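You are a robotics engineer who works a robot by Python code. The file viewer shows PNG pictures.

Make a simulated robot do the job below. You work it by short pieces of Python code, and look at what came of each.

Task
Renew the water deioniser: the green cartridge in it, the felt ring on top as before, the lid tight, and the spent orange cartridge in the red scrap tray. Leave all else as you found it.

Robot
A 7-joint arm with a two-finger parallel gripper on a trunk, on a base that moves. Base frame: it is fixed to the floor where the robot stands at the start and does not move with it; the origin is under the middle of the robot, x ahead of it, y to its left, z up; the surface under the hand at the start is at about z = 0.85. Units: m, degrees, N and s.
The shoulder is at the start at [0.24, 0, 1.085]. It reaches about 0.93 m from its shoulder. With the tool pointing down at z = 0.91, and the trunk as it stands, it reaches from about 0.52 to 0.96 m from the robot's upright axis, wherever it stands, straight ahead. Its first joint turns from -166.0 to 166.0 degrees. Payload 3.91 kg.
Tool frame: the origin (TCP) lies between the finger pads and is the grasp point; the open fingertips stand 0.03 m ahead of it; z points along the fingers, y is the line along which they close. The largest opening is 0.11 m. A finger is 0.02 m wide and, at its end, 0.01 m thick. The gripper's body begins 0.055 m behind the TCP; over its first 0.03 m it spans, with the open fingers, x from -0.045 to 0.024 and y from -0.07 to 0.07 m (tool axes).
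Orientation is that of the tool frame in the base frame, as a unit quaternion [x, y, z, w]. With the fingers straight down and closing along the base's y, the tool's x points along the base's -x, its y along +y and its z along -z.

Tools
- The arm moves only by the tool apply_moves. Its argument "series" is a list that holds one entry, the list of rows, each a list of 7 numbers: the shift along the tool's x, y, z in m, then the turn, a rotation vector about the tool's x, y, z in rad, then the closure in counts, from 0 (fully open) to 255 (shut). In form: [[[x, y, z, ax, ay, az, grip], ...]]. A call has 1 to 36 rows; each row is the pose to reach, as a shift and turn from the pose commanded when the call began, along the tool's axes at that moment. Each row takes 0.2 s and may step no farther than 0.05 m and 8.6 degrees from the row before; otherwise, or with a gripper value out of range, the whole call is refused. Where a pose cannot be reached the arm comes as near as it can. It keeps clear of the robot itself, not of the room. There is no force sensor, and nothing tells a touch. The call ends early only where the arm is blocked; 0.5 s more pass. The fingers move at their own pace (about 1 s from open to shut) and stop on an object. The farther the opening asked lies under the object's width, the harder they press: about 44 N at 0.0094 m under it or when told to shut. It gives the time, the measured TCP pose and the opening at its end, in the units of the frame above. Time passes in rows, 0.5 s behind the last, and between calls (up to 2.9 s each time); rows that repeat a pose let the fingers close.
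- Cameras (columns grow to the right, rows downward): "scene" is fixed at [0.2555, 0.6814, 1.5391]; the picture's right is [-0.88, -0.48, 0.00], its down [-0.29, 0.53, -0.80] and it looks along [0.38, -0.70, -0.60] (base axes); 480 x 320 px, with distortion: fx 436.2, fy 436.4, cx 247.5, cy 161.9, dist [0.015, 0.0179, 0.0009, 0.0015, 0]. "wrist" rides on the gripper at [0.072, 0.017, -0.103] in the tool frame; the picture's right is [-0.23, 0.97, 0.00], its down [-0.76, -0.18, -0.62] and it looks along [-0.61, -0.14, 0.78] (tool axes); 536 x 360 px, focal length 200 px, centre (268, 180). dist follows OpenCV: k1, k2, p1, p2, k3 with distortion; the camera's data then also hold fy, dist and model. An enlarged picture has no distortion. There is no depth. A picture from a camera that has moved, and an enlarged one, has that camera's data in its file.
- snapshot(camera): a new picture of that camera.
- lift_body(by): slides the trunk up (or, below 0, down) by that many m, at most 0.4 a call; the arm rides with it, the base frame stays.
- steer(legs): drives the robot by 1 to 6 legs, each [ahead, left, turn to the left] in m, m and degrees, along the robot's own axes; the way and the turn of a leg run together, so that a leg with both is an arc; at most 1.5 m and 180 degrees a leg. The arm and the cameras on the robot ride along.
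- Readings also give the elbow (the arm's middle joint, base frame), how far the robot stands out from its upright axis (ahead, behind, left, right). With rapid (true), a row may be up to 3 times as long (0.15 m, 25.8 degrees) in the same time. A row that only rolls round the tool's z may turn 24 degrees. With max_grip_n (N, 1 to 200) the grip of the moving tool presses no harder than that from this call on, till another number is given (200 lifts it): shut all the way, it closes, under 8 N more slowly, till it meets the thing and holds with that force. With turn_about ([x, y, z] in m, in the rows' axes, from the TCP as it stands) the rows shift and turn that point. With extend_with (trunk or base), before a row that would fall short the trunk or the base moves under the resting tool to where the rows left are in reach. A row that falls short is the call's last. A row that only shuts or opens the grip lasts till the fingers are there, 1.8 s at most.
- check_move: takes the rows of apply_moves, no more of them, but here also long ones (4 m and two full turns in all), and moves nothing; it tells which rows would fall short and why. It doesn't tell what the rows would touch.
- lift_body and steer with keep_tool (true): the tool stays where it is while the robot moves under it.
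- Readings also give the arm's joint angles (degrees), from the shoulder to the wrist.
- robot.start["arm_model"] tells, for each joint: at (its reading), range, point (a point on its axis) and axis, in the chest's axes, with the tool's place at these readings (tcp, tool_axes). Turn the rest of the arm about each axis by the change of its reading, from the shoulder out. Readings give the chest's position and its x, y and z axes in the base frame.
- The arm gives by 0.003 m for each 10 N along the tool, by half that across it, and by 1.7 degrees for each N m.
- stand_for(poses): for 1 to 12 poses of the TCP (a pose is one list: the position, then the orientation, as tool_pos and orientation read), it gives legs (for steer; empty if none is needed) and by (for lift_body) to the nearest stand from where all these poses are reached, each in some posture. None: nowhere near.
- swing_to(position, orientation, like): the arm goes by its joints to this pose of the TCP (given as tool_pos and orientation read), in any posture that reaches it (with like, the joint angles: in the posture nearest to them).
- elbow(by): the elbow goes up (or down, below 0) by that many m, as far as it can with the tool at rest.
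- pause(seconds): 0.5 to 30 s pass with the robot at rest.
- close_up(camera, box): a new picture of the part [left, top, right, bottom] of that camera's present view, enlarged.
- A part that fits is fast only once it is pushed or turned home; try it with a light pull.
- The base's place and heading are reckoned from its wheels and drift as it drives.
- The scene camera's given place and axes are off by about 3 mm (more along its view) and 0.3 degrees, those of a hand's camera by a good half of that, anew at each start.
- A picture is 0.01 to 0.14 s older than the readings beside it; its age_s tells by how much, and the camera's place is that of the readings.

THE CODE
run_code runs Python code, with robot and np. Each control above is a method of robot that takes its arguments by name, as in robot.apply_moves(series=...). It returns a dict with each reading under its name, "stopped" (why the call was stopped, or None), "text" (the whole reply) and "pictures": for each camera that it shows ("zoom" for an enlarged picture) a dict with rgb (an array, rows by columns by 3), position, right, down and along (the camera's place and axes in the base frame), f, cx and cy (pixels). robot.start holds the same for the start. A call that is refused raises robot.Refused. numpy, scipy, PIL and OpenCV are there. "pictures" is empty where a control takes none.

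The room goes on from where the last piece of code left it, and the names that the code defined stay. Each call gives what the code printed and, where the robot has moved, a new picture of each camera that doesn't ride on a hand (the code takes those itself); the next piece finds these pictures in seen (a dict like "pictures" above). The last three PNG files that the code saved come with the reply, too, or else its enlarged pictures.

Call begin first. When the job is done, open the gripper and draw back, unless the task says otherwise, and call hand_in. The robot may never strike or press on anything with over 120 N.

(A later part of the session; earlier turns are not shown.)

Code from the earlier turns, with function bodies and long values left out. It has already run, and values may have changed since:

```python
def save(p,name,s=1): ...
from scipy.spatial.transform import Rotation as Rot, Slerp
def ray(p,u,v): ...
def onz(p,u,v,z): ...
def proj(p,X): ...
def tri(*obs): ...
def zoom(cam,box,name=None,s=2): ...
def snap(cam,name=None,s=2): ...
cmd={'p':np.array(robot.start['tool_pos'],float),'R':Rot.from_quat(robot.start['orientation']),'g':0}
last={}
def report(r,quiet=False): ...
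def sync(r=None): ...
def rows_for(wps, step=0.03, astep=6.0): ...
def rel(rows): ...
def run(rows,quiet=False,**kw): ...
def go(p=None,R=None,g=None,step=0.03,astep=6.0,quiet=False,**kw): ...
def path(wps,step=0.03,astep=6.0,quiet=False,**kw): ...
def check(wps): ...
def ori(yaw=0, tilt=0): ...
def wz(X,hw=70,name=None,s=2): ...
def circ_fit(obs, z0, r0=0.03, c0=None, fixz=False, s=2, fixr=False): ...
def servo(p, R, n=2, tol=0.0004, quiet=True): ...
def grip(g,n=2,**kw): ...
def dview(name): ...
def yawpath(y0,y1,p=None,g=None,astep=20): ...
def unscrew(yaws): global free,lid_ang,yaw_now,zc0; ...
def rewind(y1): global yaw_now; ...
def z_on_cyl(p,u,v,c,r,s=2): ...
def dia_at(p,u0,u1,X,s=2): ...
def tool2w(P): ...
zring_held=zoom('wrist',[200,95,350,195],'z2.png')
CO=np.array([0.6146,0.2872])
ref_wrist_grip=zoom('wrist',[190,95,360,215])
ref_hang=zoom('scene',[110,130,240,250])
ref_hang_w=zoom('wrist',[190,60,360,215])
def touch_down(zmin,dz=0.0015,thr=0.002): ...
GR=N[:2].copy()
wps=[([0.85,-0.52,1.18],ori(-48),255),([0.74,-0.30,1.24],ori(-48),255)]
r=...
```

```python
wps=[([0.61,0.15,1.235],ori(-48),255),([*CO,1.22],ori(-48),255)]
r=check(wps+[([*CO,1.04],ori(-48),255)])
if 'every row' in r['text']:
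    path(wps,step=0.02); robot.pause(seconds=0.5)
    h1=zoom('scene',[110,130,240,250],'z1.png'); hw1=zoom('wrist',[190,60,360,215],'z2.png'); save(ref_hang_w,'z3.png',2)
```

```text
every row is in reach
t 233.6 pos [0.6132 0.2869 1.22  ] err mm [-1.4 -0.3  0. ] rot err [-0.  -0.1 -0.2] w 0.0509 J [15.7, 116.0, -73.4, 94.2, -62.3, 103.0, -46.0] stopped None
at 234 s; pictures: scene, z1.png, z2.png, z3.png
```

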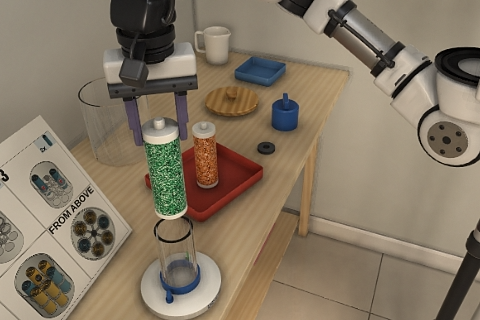

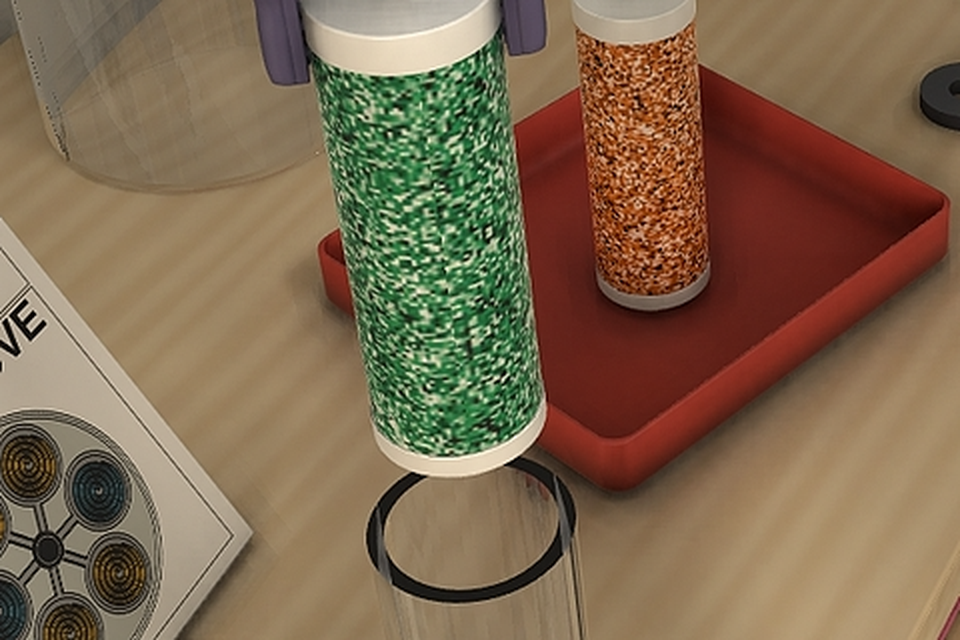

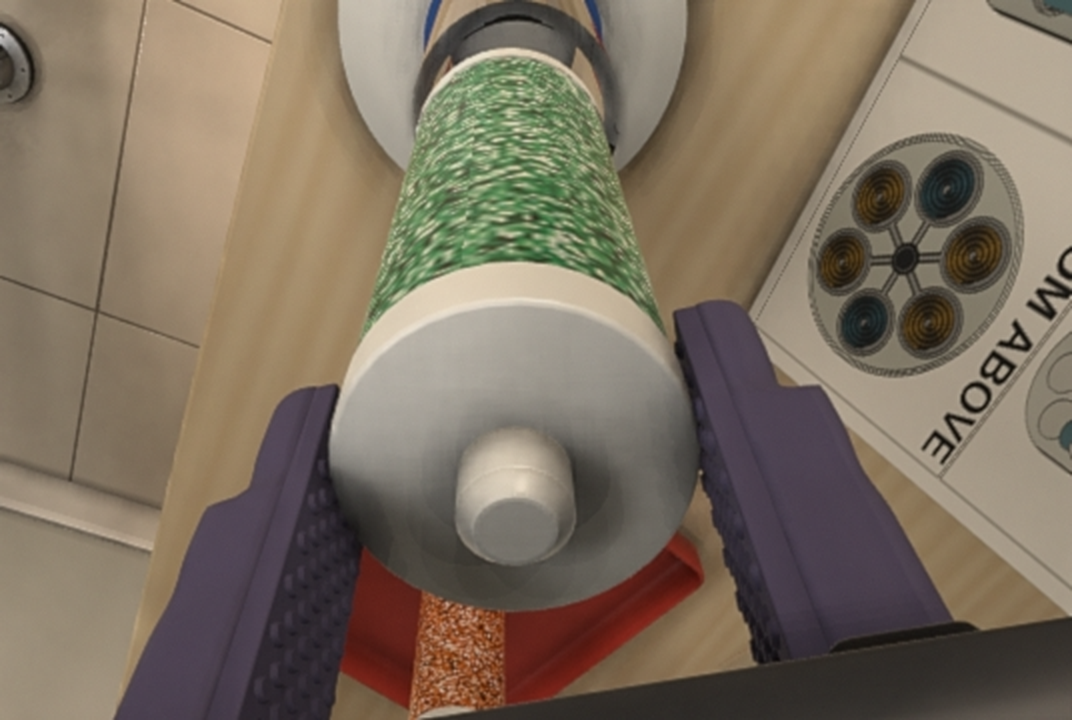

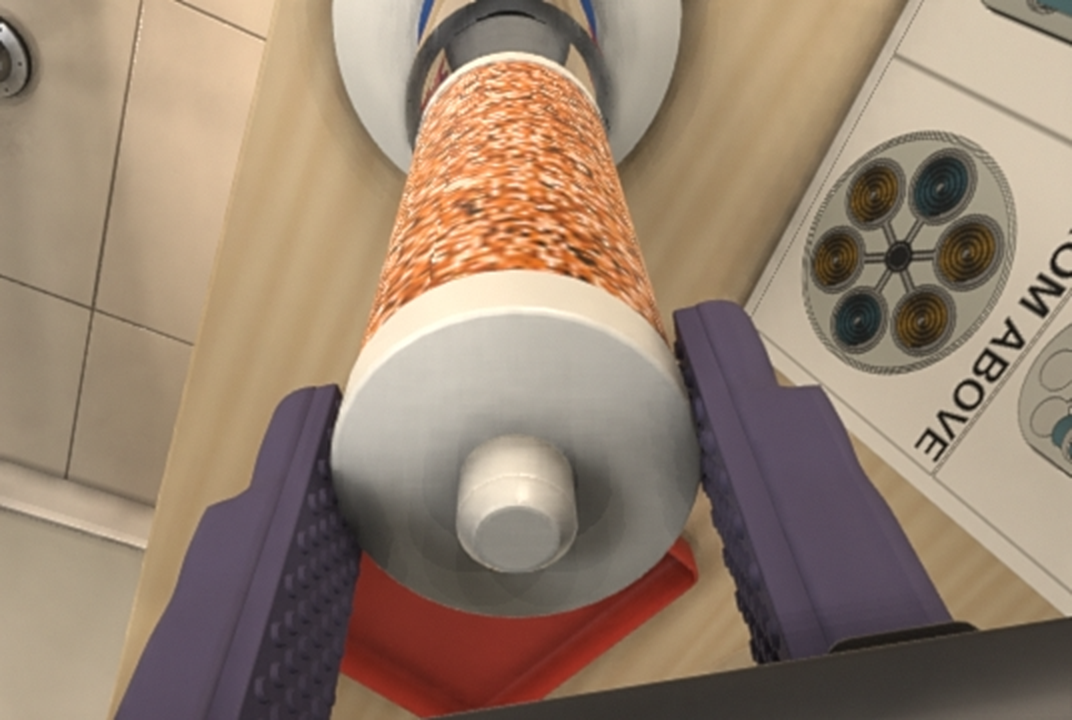

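```python
d=onz(ref_hang,452/2,468/2,1.055)-onz(h1,461/2,477/2,1.055); print('corr',d)
rim=circ_fit([(h1,[(366,537),(578,512),(470,602),(500,453)])],1.0065,fixz=True); print('rim',rim)
CG=CO+d[:2]
go([*CG,1.185],step=0.008); robot.pause(seconds=0.5)
h2=zoom('scene',[135,195,215,255],'z1.png'); hw2=zoom('wrist',[225,45,315,115],'z2.png')
```

```text
corr [ 0.0046 -0.0018  0.    ]
rim (array([ 0.6125,  0.2859, -0.2052,  0.0329]), 0.26)
t 235.5 pos [0.6168 0.2864 1.1864] err mm [-2.4  1.   1.4] rot err [-0.  -0.1 -0.2] w 0.0509 J [16.7, 113.5, -75.5, 97.4, -64.6, 100.2, -45.4] stopped None
at 236 s; pictures: scene, z1.png, z2.png
```

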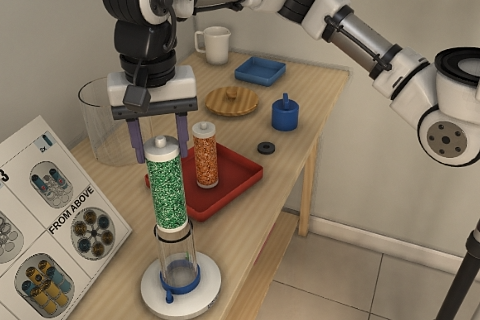

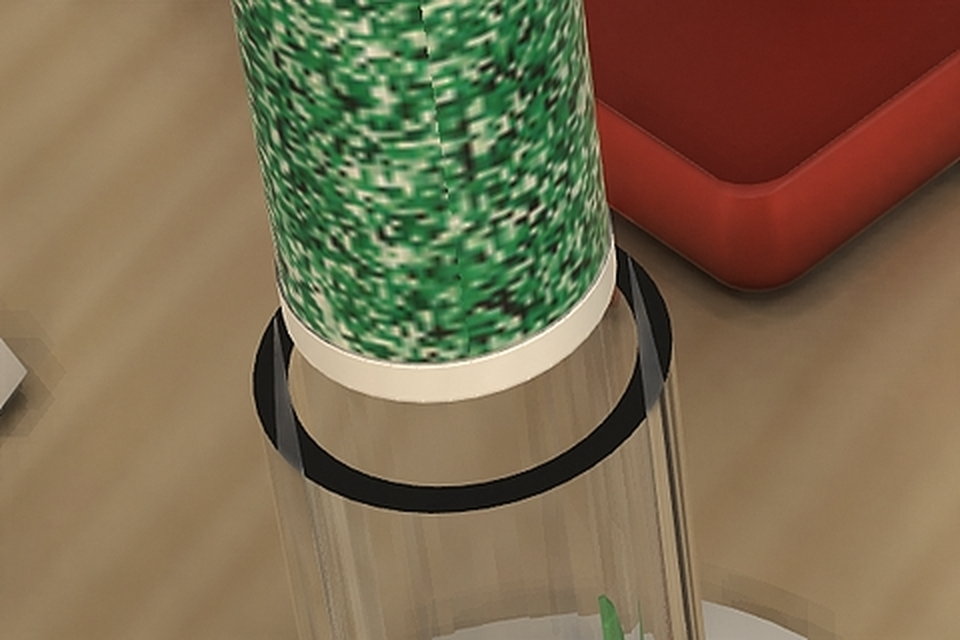

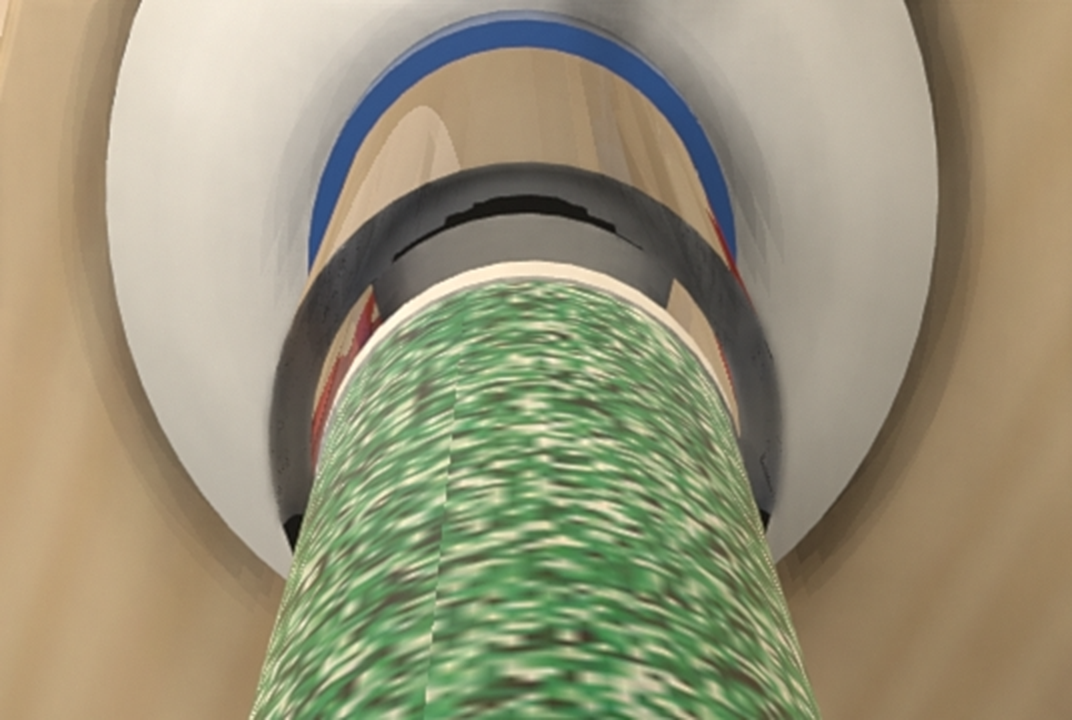

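```python
def cf(p,pts,z): 
    x,e=circ_fit([(p,pts)],z,fixz=True); return np.round([x[0],x[1],x[3]],4),e
print('scene rim outer',cf(h2,[(253,375),(673,335),(440,513),(630,440),(300,475)],1.0065))
print('scene rim inner',cf(h2,[(287,375),(638,345),(440,486),(590,430),(330,450)],1.0065))
for z in (1.019,1.022,1.025): print(' foot',z,cf(h2,[(283,325),(617,275),(425,402),(560,360),(330,378)],z))
print('wrist rim outer',cf(hw2,[(270,440),(782,440),(530,162),(350,240),(705,235)],1.0065))
for z in (1.019,1.022,1.025): print(' foot',z,circ_fit([(hw2,[(530,260),(385,322),(680,322),(335,400),(730,405)])],z,r0=0.0265,fixz=True,fixr=True,c0=CG),cf(hw2,[(530,260),(385,322),(680,322),(335,400),(730,405)],z))
```

```text
scene rim outer (array([0.6126, 0.2861, 0.0329]), 0.18)
scene rim inner (array([0.6131, 0.2857, 0.0273]), 0.25)
 foot 1.019 (array([0.6165, 0.2827, 0.0263]), 0.05)
 foot 1.022 (array([0.6144, 0.285 , 0.0262]), 0.05)
 foot 1.025 (array([0.6124, 0.2873, 0.026 ]), 0.05)
wrist rim outer (array([0.6171, 0.2906, 0.0332]), 0.14)
 foot 1.019 (array([0.6183, 0.2895, 1.019 , 0.0265]), 0.05) (array([0.6183, 0.2894, 0.0266]), 0.04)
 foot 1.022 (array([0.6181, 0.2898, 1.022 , 0.0265]), 0.09) (array([0.6179, 0.2901, 0.0263]), 0.04)
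 foot 1.025 (array([0.6178, 0.2902, 1.025 , 0.0265]), 0.17) (array([0.6175, 0.2908, 0.026 ]), 0.04)
at 236 s; pictures: none, as the robot has not moved
```

```python
CG=CG+[-0.0012,0.0007]
def feed(xy,z1,dz,lim=0.003):
    n=0
    while cmd['p'][2]>z1+1e-6:
        z=max(z1,cmd['p'][2]-dz)
        r=go([*xy,z],step=dz/2+1e-6,quiet=True)
        e=(np.array(last['tool_pos'])-cmd['p'])*1000
        print('z %.4f'%z,'err',np.round(e,1),'w',last['width'])
        if r['stopped']: return False
        if e[2]>lim*1000:
            r=robot.pause(seconds=0.5); report(r); return False
    return True
ok=feed(CG,1.155,0.004)
h3=zoom('scene',[120,150,230,260],'z1.png'); hw3=zoom('wrist',[190,45,360,215],'z2.png')
```

```text
z 1.1810 err [-1.3  1.1  0.6] w 0.0509
z 1.1770 err [-1.9  0.8  0.6] w 0.0509
z 1.1730 err [-1.5 -0.4  0.4] w 0.0509
z 1.1690 err [-2.1  0.4  0.7] w 0.0509
z 1.1650 err [-1.8  0.1 -0.4] w 0.0509
z 1.1610 err [-1.3 -0.1  0.9] w 0.0509
z 1.1570 err [-0.9  2.   0.6] w 0.0509
z 1.1550 err [-3.6  1.1  2. ] w 0.0509
at 242 s; pictures: scene, z1.png, z2.png
```

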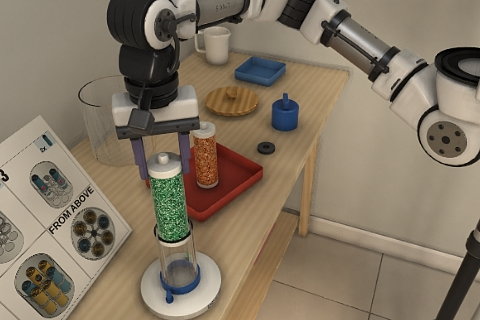

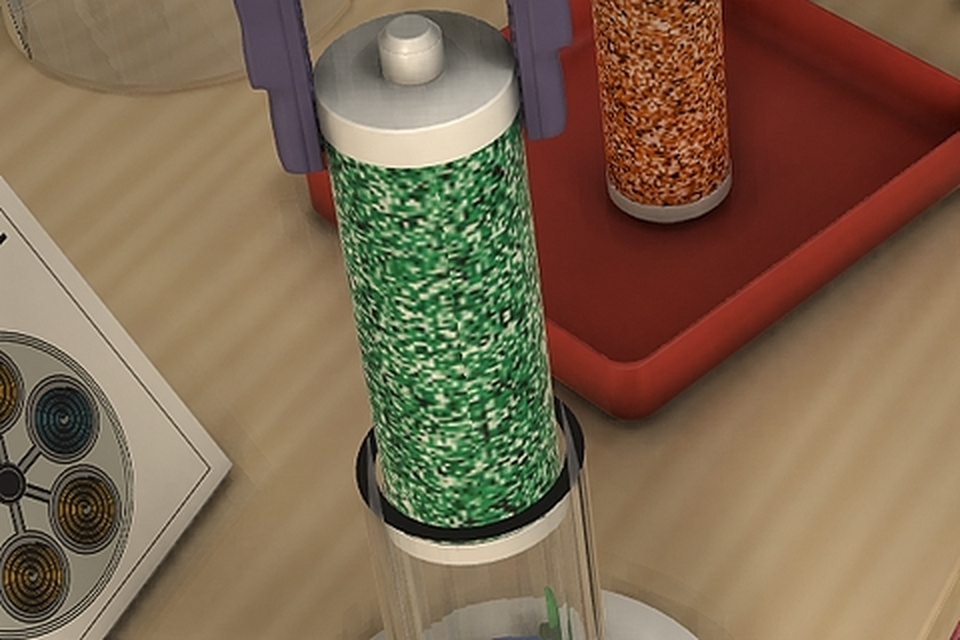

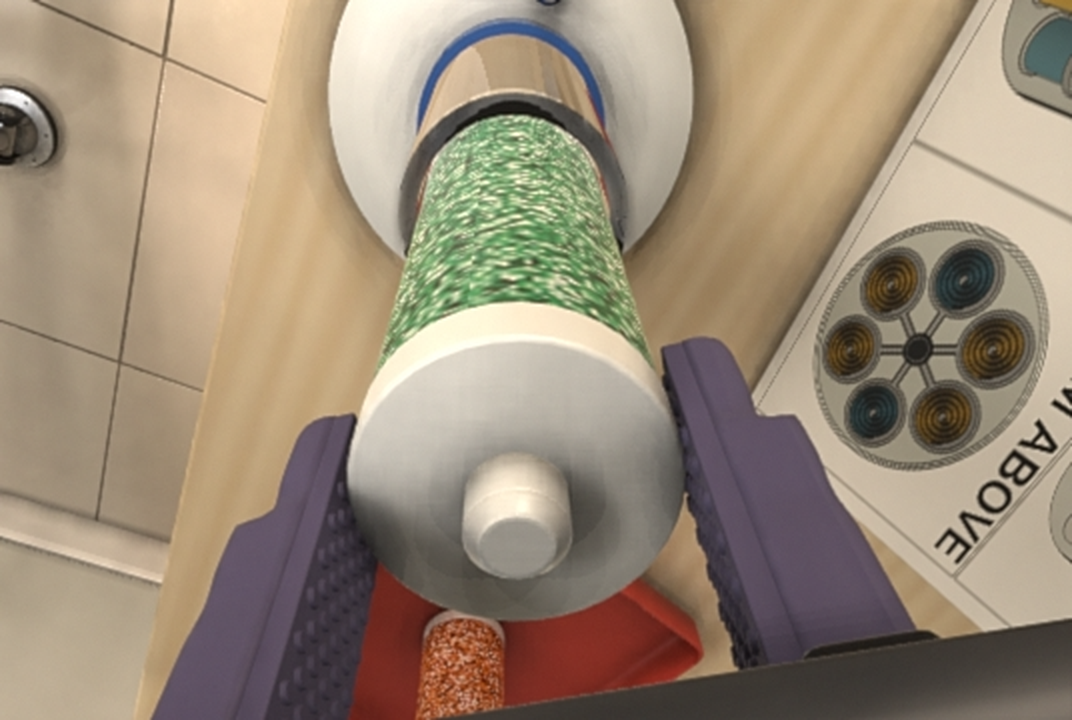

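```python
ok=feed(CG,1.05,0.0105,lim=0.0035)
if ok: print(touch_down(1.033))
s_green=zoom('scene',[130,180,220,250],'z1.png'); dview('z2.png');
```

```text
z 1.1445 err [-2.4  0.3  0.7] w 0.0509
z 1.1340 err [-1.7  0.6  0.9] w 0.0509
z 1.1235 err [-2.7  0.6  1. ] w 0.0509
z 1.1130 err [-2.6  1.3  1.2] w 0.0509
z 1.1025 err [-3.8  2.7 -0.3] w 0.0509
z 1.0920 err [-1.9 -1.   0.5] w 0.0509
z 1.0815 err [-2.1  1.3  0.3] w 0.0509
z 1.0710 err [-1.9  0.8  0.4] w 0.0509
z 1.0605 err [-1.5  1.1 -0.1] w 0.0509
z 1.0500 err [-2.9  1.   1.4] w 0.0509
cmd z 1.0485 meas [0.6173, 0.2867, 1.0483] e -0.2 [17.5, 104.2, -86.6, 107.0, -75.5, 89.1, -41.8]
cmd z 1.0470 meas [0.6173, 0.2879, 1.0482] e 1.2 [17.5, 104.1, -86.7, 107.1, -75.7, 89.0, -41.7]
cmd z 1.0455 meas [0.6173, 0.2873, 1.0464] e 0.9 [17.5, 104.0, -86.9, 107.1, -75.8, 88.9, -41.7]
cmd z 1.0440 meas [0.6185, 0.2872, 1.0449] e 0.9 [17.4, 103.9, -87.0, 107.1, -75.9, 88.8, -41.6]
cmd z 1.0425 meas [0.6157, 0.2869, 1.0427] e 0.2 [17.5, 103.8, -87.1, 107.4, -76.1, 88.6, -41.5]
cmd z 1.0410 meas [0.6164, 0.2875, 1.042] e 1.0 [17.5, 103.7, -87.3, 107.4, -76.2, 88.5, -41.5]
cmd z 1.0395 meas [0.6164, 0.2876, 1.042] e 2.5 [17.5, 103.7, -87.3, 107.4, -76.2, 88.5, -41.5]
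cmd z 1.0380 meas [0.6163, 0.2876, 1.042] e 4.0 [17.4, 103.7, -87.3, 107.3, -76.2, 88.5, -41.5]
True
at 253 s; pictures: scene, z1.png, z2.png
```

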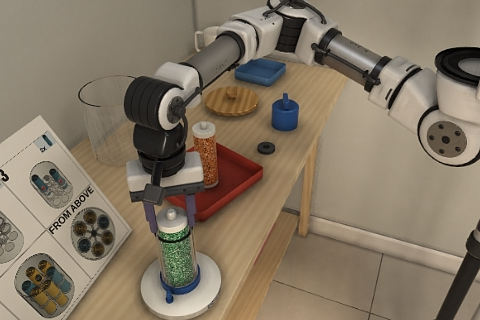

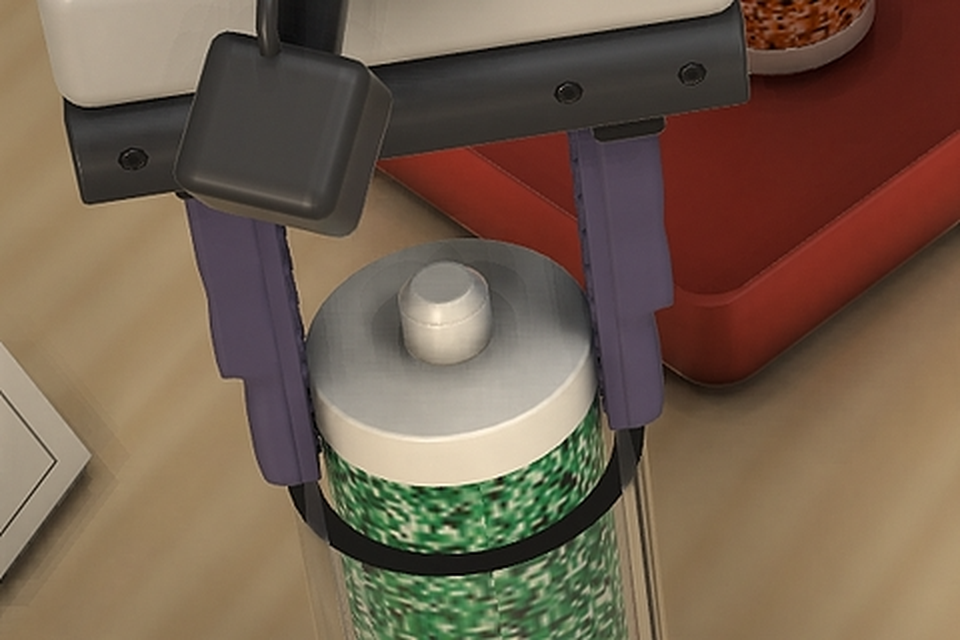

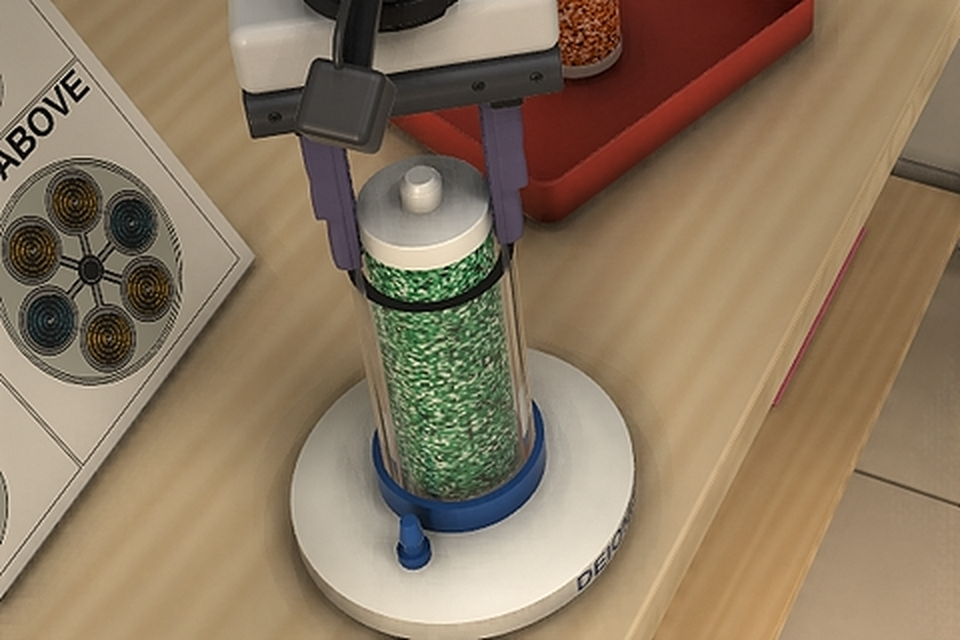

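```python
go([*CG,1.041],quiet=True); grip(75,3)
go([*CG,1.12],step=0.015)
n1=wz([*CG,1.03],60,'z1.png')
run(yawpath(-48,-228,astep=18))
n2=wz([*CG,1.03],60,'z2.png')
run(yawpath(-228,-80,astep=18),quiet=True)
path([([0.60,0.15,1.15],None,90),([0.62,-0.12,1.14],None,90),([0.675,-0.19,1.05],None,90),([0.675,-0.19,0.93],None,90)],step=0.03)
n3=zoom('wrist',[200,75,350,175],'z3.png')
```

```text
t 254.6 pos [0.6164 0.2877 1.0419] err mm [-1.6  1.6  0.9] rot err [-0.  -0.1 -0.1] w 0.0779 J [17.4, 103.7, -87.3, 107.3, -76.2, 88.6, -41.5] stopped None
t 256.8 pos [0.617  0.2853 1.1211] err mm [-1.  -0.8  1.1] rot err [-0.  -0.1 -0.1] w 0.0779 J [17.5, 109.0, -80.3, 103.1, -69.3, 94.7, -43.5] stopped None
t 259.1 pos [0.6157 0.2862 1.1207] err mm [-2.3  0.1  0.7] rot err [ 0.1  0.1 -0. ] w 0.0779 J [17.9, 111.6, -82.5, 103.2, -67.3, 91.8, 117.6] stopped None
t 259.7 pos [0.6159 0.2857 1.1205] err mm [-2.1 -0.4  0.5] rot err [ 0.2 -0.2 -0.2] w 0.0779 J [17.9, 111.0, -81.9, 103.2, -67.7, 92.5, 135.9] stopped None
t 267.2 pos [ 0.6738 -0.1901  0.9296] err mm [-1.2 -0.1 -0.4] rot err [0.1 0.1 0.3] w 0.0707 J [78.1, 90.5, -94.3, 109.4, -90.8, 85.9, -68.6] stopped None
at 267 s; pictures: scene, z1.png, z2.png, z3.png
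```

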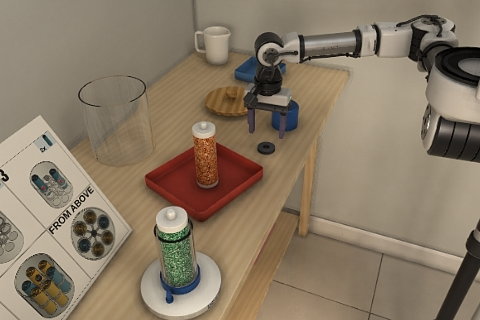

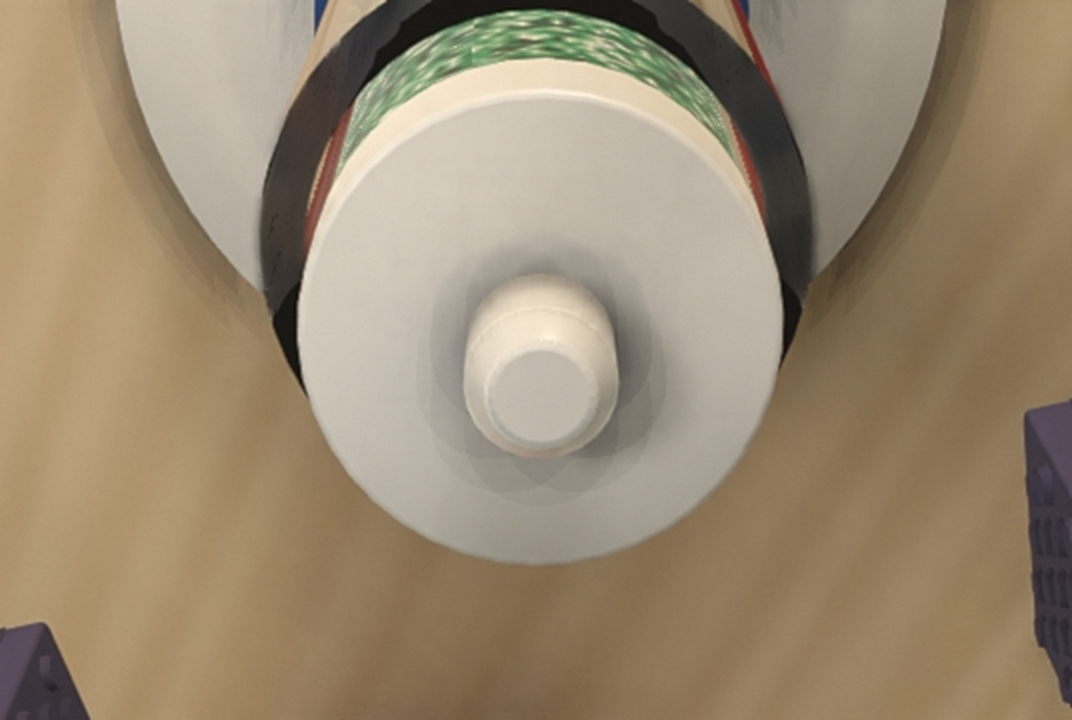

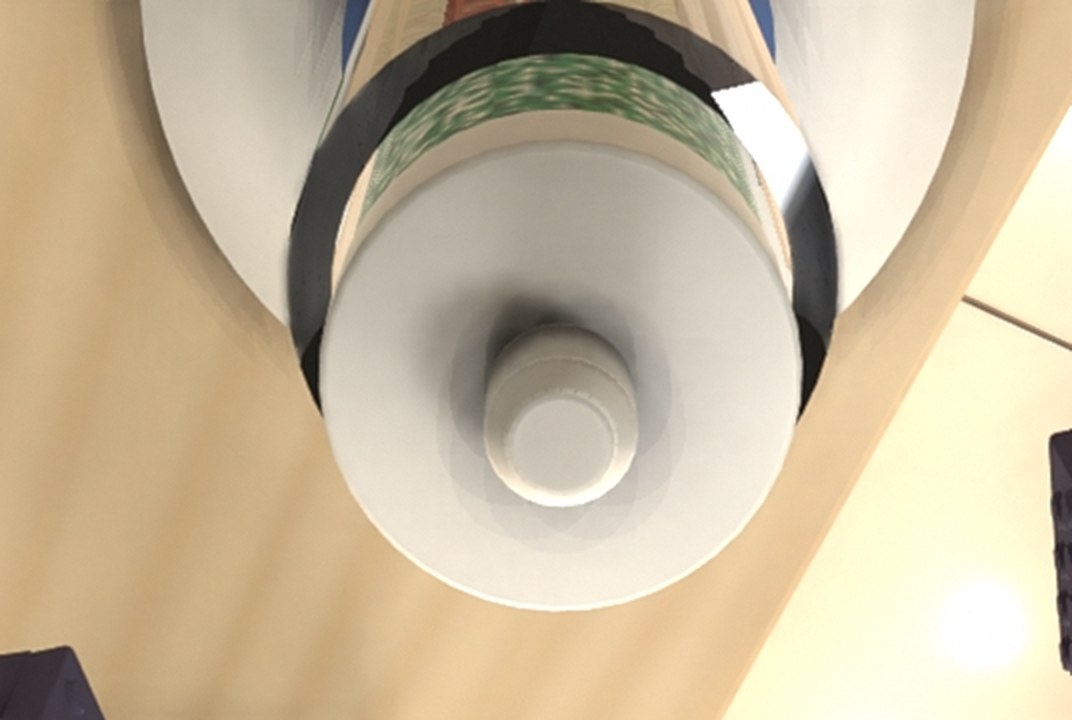

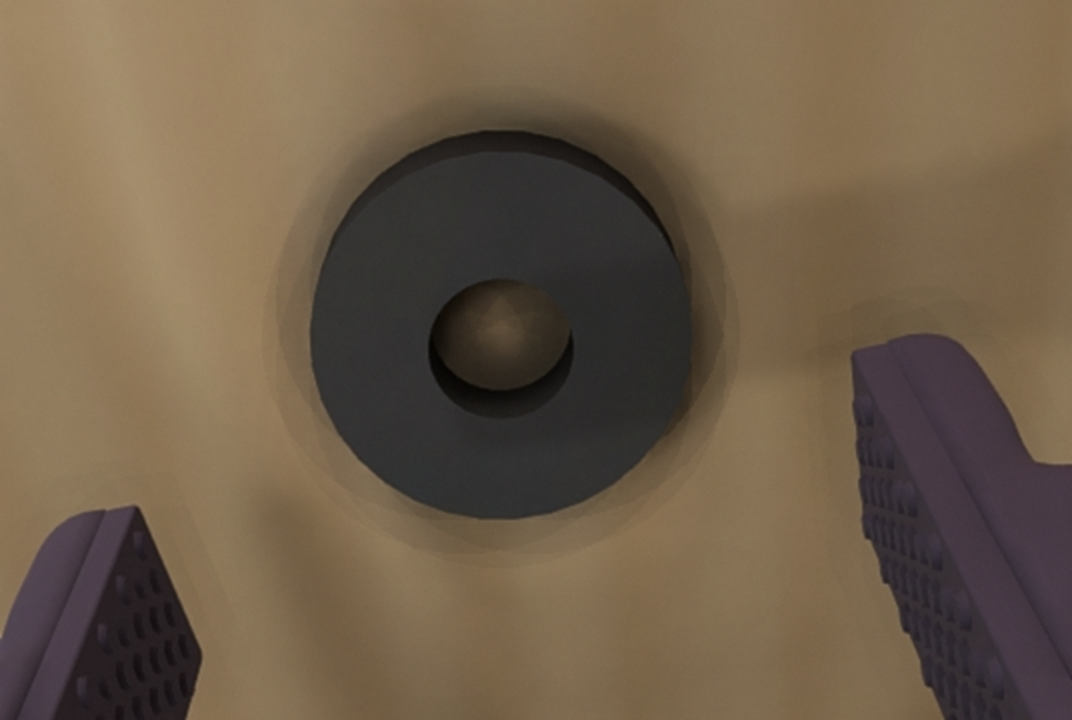

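```python
NG,e=tri((n1,542/2,396/2),(n2,561/2,444/2)); print('green nipple',NG,e)
print('rim',circ_fit([(n1,[(261,230),(812,230),(320,65),(750,60),(272,315),(802,315)]),(n2,[(289,280),(839,280),(560,0),(300,360),(828,360)])],1.0065))
rp=cf(n3,[(311,335),(692,335),(500,152),(500,519)],0.8595); print('ring',rp)
# held reference in tool frame (ring top 9.5 mm above the table with TCP 0.881)
def to_tool_frame(p):
    # camera data in the tool frame
    q=dict(p); q['position']=np.array([0.072,0.017,-0.103]); return q
Rw=np.stack([zring_held['right'],zring_held['down'],zring_held['along']],1)
hc=cf(zring_held,[(262,380),(742,380),(502,170),(502,595)],1.1017-0.0215); print('held ring',hc,'tcp',[0.6146,0.2868])
off=Rot.from_euler('z',-80+48,degrees=True).apply([hc[0][0]-0.6146,hc[0][1]-0.2868,0])[:2]; print(off)
RP=rp[0][:2]-off; print(RP)
go([*(RP+[0.0008,0]),0.895],g=100,step=0.01)
go([*(RP+[0.0008,0]),0.8815],step=0.005)
zoom('wrist',[200,95,350,195],'z2.png'); zoom('scene',[235,105,315,165],'z1.png');
```

```text
green nipple [0.6157 0.2879 1.0467] [0.0016, 0.0016]
rim (array([0.6157, 0.2876, 1.0062, 0.0334]), 1.57)
ring (array([ 0.6776, -0.1875,  0.0243]), 0.02)
held ring (array([0.6158, 0.2873, 0.0241]), 0.12) tcp [0.6146, 0.2868]
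[ 0.0013 -0.0002]
[ 0.6763 -0.1873]
t 268.4 pos [ 0.6753 -0.1874  0.8948] err mm [-1.8 -0.1 -0.2] rot err [0.1 0.1 0.3] w 0.0669 J [77.4, 88.2, -97.8, 108.6, -94.1, 83.3, -68.3] stopped None
t 269.3 pos [ 0.6768 -0.1871  0.8824] err mm [-0.3  0.2  0.9] rot err [0.1 0.1 0.3] w 0.0669 J [77.1, 87.3, -99.0, 108.2, -95.3, 82.4, -68.3] stopped None
at 269 s; pictures: scene, z2.png, z1.png
```

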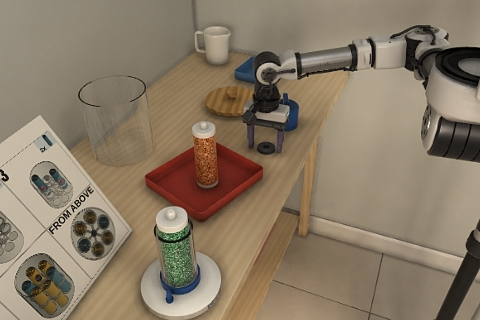

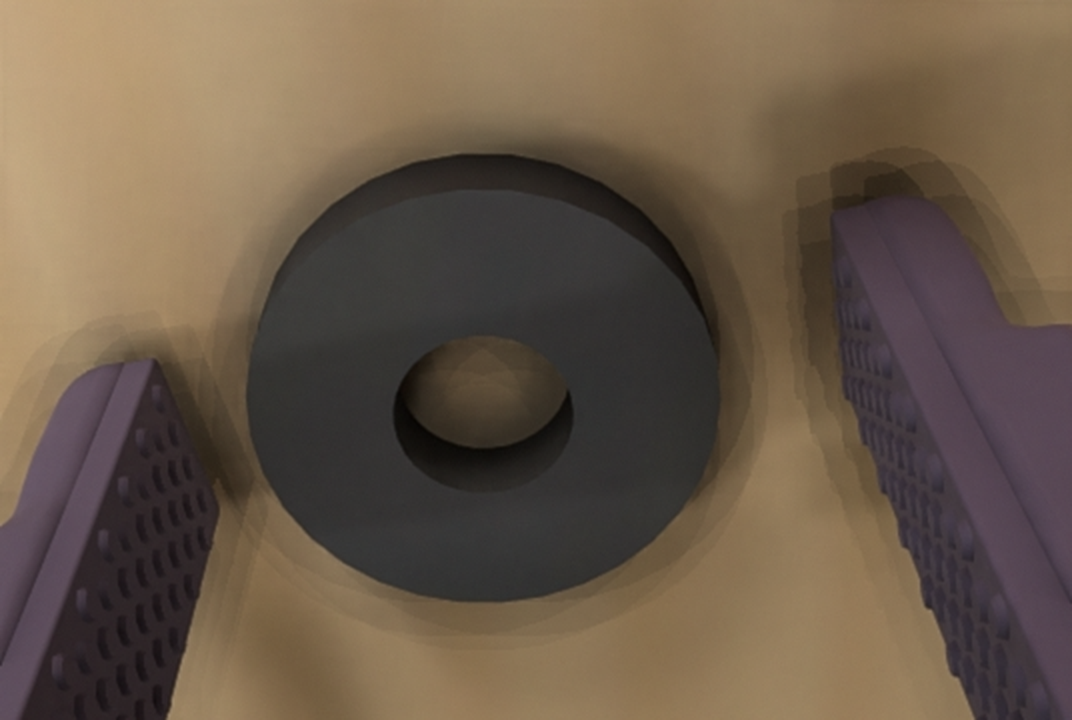

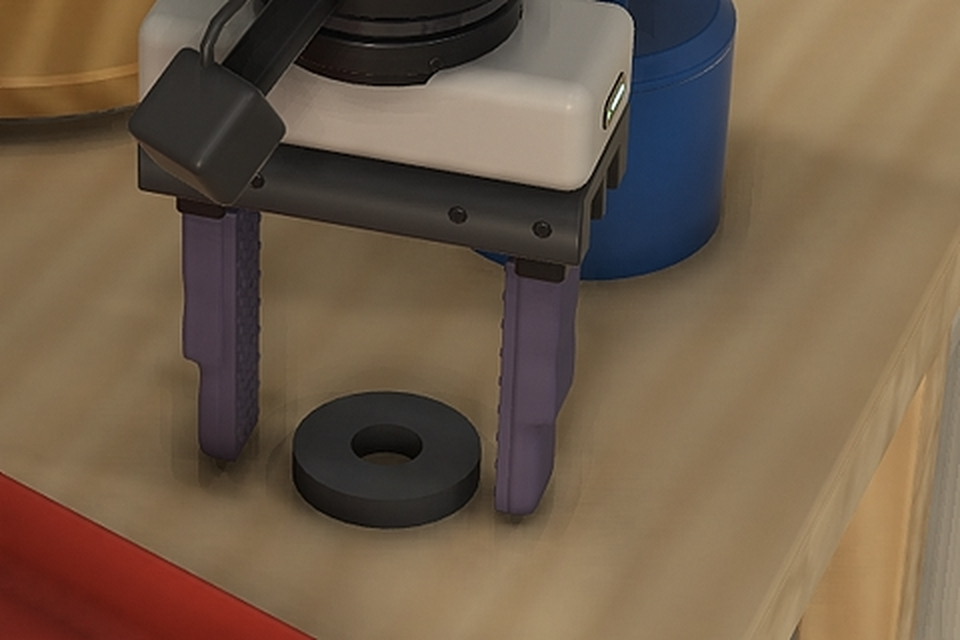

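```python
go(cmd['p']+[-0.002,-0.002,-0.0004])
grip(255,3,max_grip_n=10)
go(cmd['p']+[0,0,0.02],step=0.006)
rh=zoom('wrist',[200,95,350,195],'z2.png'); zoom('scene',[235,95,315,165],'z1.png');
```

```text
t 269.8 pos [ 0.6741 -0.1883  0.8814] err mm [-1.   1.   0.3] rot err [0.1 0.1 0.3] w 0.0669 J [77.6, 87.3, -99.1, 108.4, -95.4, 82.3, -68.5] stopped None
t 272.2 pos [ 0.6741 -0.1883  0.8813] err mm [-1.   1.   0.2] rot err [0.1 0.1 0.3] w 0.046 J [77.6, 87.3, -99.1, 108.4, -95.4, 82.3, -68.5] stopped None
t 273.5 pos [ 0.6738 -0.1893  0.9015] err mm [-1.3 -0.   0.4] rot err [0.1 0.1 0.3] w 0.046 J [77.9, 88.9, -97.2, 109.0, -93.3, 83.6, -68.4] stopped None
at 273 s; pictures: scene, z2.png, z1.png
```

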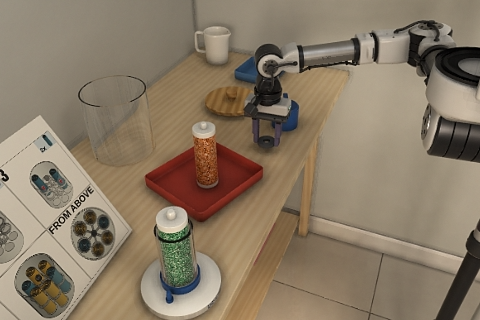

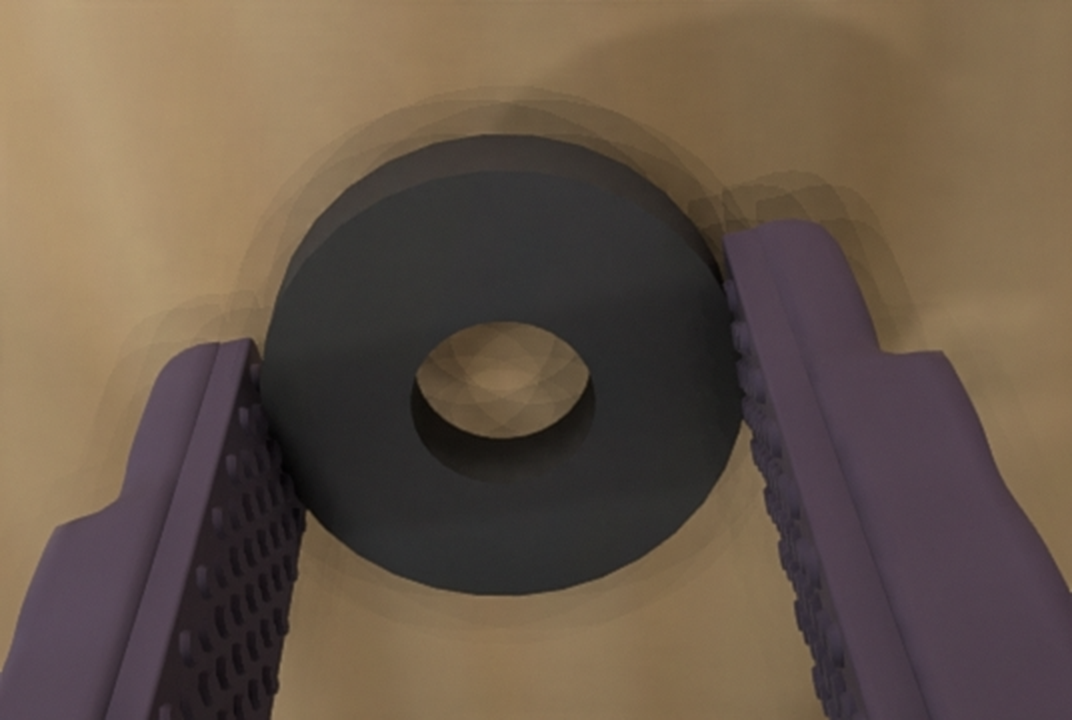

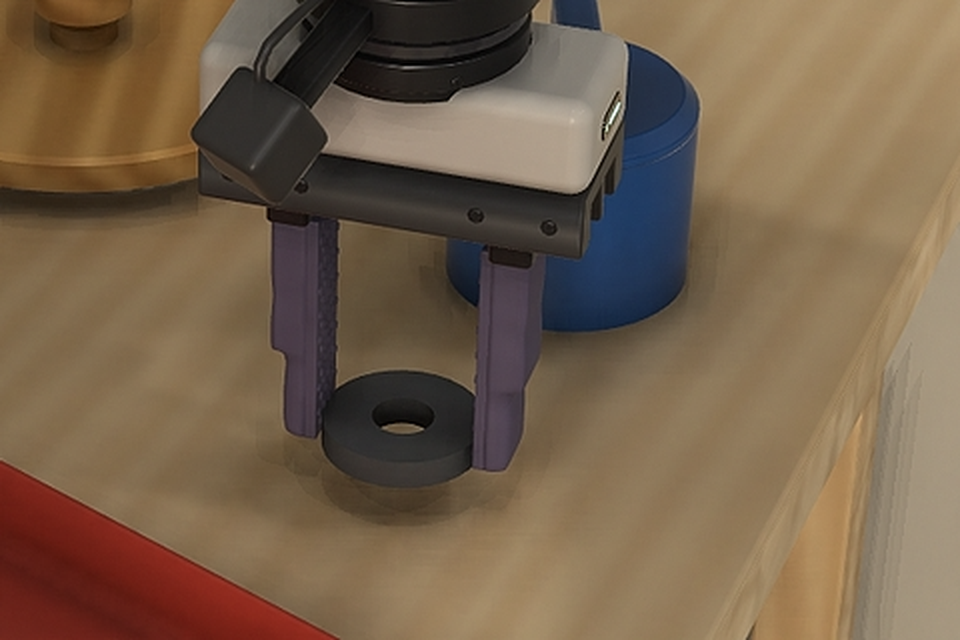

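```python
CN=np.array([0.6170,0.2873])
path([([0.66,-0.19,1.05],None,255),([0.62,-0.12,1.13],None,255),([0.60,0.15,1.13],ori(-55),255),([*CN,1.12],ori(-48),255)],step=0.025)
go([*CN,1.082],step=0.008); robot.pause(seconds=0.5)
k1=zoom('wrist',[200,95,350,195],'z2.png'); k2=zoom('scene',[135,185,210,235],'z1.png');
```

```text
t 279.7 pos [0.6157 0.2872 1.1195] err mm [-1.3 -0.1 -0.5] rot err [-0.3 -0.   0.2] w 0.046 J [17.6, 110.9, -81.9, 103.1, -67.9, 93.0, -44.1] stopped None
t 281.0 pos [0.6151 0.2875 1.0823] err mm [-1.9  0.2  0.3] rot err [-0.2 -0.1  0.2] w 0.046 J [17.5, 108.3, -85.1, 105.4, -71.2, 89.8, -43.1] stopped None
at 282 s; pictures: scene, z2.png, z1.png
```

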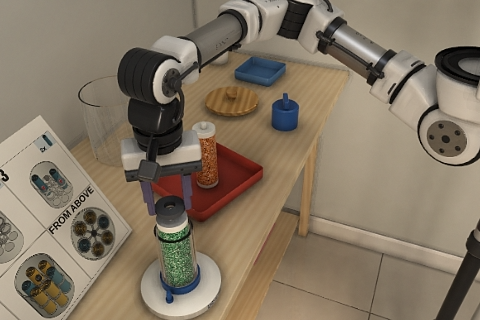

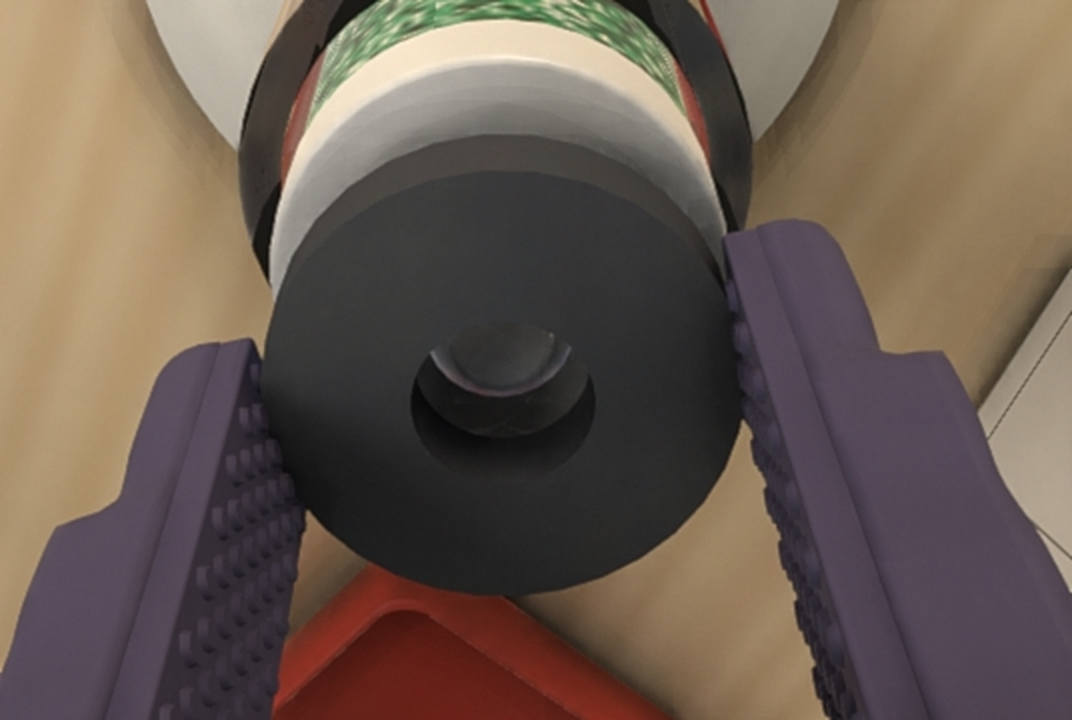

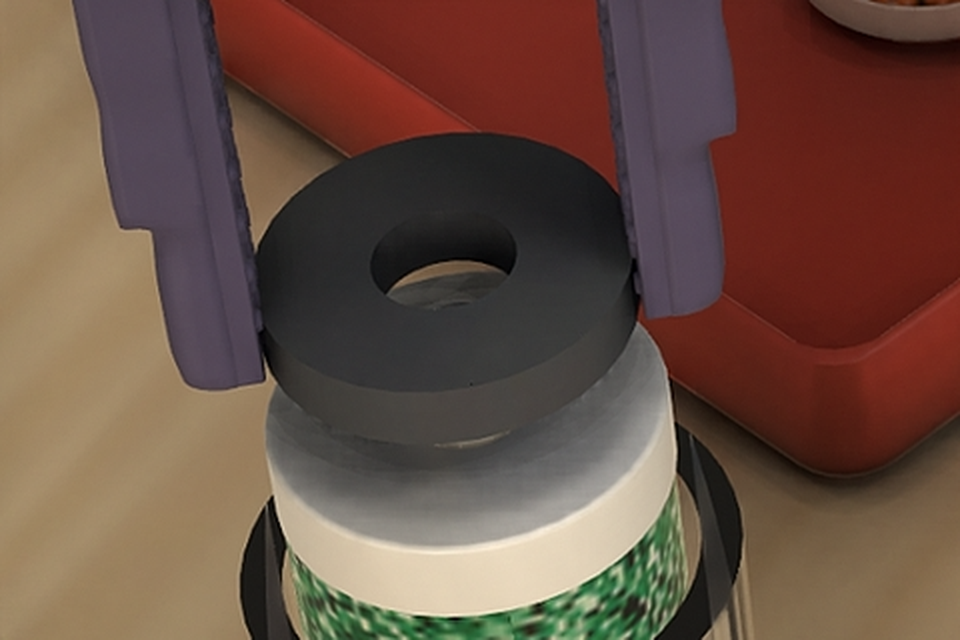

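```python
zt=last['tool_pos'][2]-0.0222
print('scene ring',cf(k2,[(257,275),(634,250),(445,391),(465,132)],zt),'cap',cf(k2,[(266,435),(668,390),(440,548),(600,500)],1.0325))
print('wrist ring',cf(k1,[(262,380),(742,380),(502,171),(502,596)],zt),'cap',cf(k1,[(272,275),(724,260),(497,57),(340,125),(655,122)],1.0325), 'nipple',onz(k1,501/2,343/2,1.0465))
```

```text
scene ring (array([0.6127, 0.2866, 0.0237]), 0.24) cap (array([0.6143, 0.2848, 0.0257]), 0.04)
wrist ring (array([0.6169, 0.2906, 0.0242]), 0.14) cap (array([0.6171, 0.2899, 0.0261]), 0.24) nipple [0.617  0.2905 1.0465]
at 282 s; pictures: none, as the robot has not moved
```

```python
CN=CN+[0.0004,-0.0004]
ok=feed(CN,1.067,0.003)
k1=zoom('wrist',[200,95,350,195],'z2.png'); k2=zoom('scene',[135,190,210,240],'z1.png');
```

```text
z 1.0790 err [-0.4 -0.5  0.8] w 0.046
z 1.0760 err [-0.5  0.  -0.7] w 0.046
z 1.0730 err [-1.8 -0.7 -0.8] w 0.046
z 1.0700 err [-2.3 -0.6  0.3] w 0.046
z 1.0670 err [-1.9 -0.1  0.5] w 0.046
at 285 s; pictures: scene, z2.png, z1.png
```

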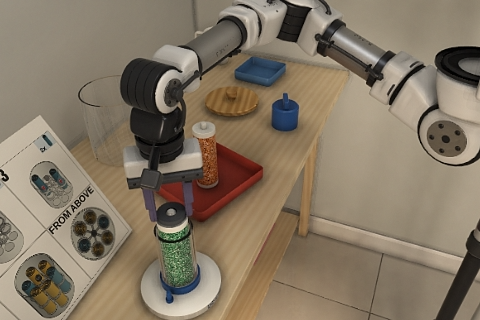

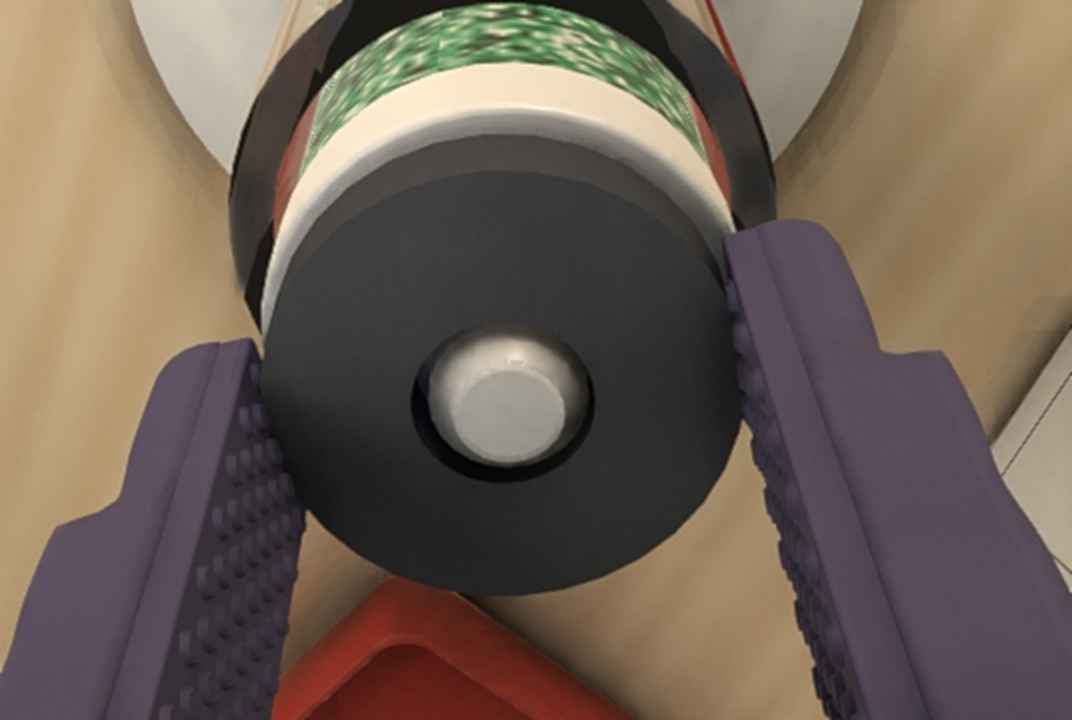

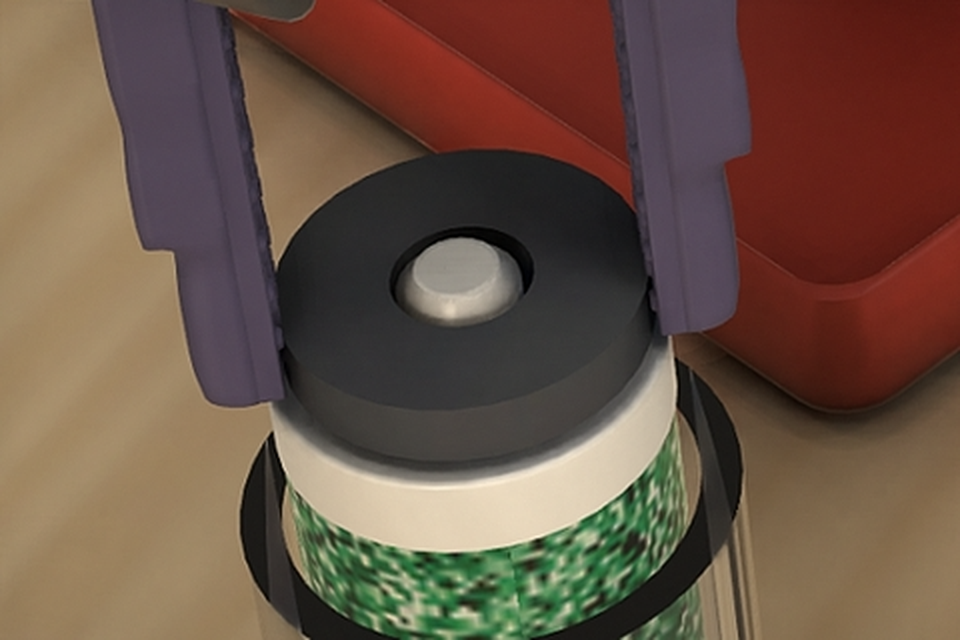

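```python
go([CN[0]+0.0002,CN[1]+0.0004,1.0642],step=0.0015)
grip(95,3)
go(cmd['p']+[0,0,0.06],step=0.012)
k2=zoom('scene',[135,190,210,240],'z1.png'); k1=zoom('wrist',[200,75,350,175],'z2.png')
path([([0.60,0.15,1.14],ori(-60),0),([0.62,-0.15,1.14],ori(-65),0),([0.686,-0.33,1.08],ori(-65),0),([0.686,-0.33,1.0],ori(-65),0)],step=0.035)
l1=wz([0.686,-0.33,0.915],80,'z3.png')
```

```text
t 286.0 pos [0.6151 0.2863 1.0645] err mm [-2.5 -1.   0.3] rot err [-0.2 -0.1  0.2] w 0.046 J [17.7, 107.1, -86.6, 106.4, -72.7, 88.5, -42.7] stopped None
t 287.2 pos [0.6153 0.2875 1.0649] err mm [-2.3  0.2  0.7] rot err [-0.2 -0.1  0.2] w 0.0692 J [17.7, 107.1, -86.7, 106.5, -72.7, 88.4, -42.6] stopped None
t 288.6 pos [0.6149 0.2875 1.1244] err mm [-2.7  0.2  0.2] rot err [-0.2 -0.1  0.2] w 0.0692 J [17.6, 111.0, -81.4, 102.9, -67.6, 93.3, -44.2] stopped None
t 293.6 pos [ 0.6839 -0.3289  1.    ] err mm [-2.1  1.1  0. ] rot err [-0.1 -0.1  0. ] w 0.1096 J [82.5, 95.7, -89.1, 91.6, -84.3, 90.8, -105.3] stopped None
at 294 s; pictures: scene, z1.png, z2.png, z3.png
```

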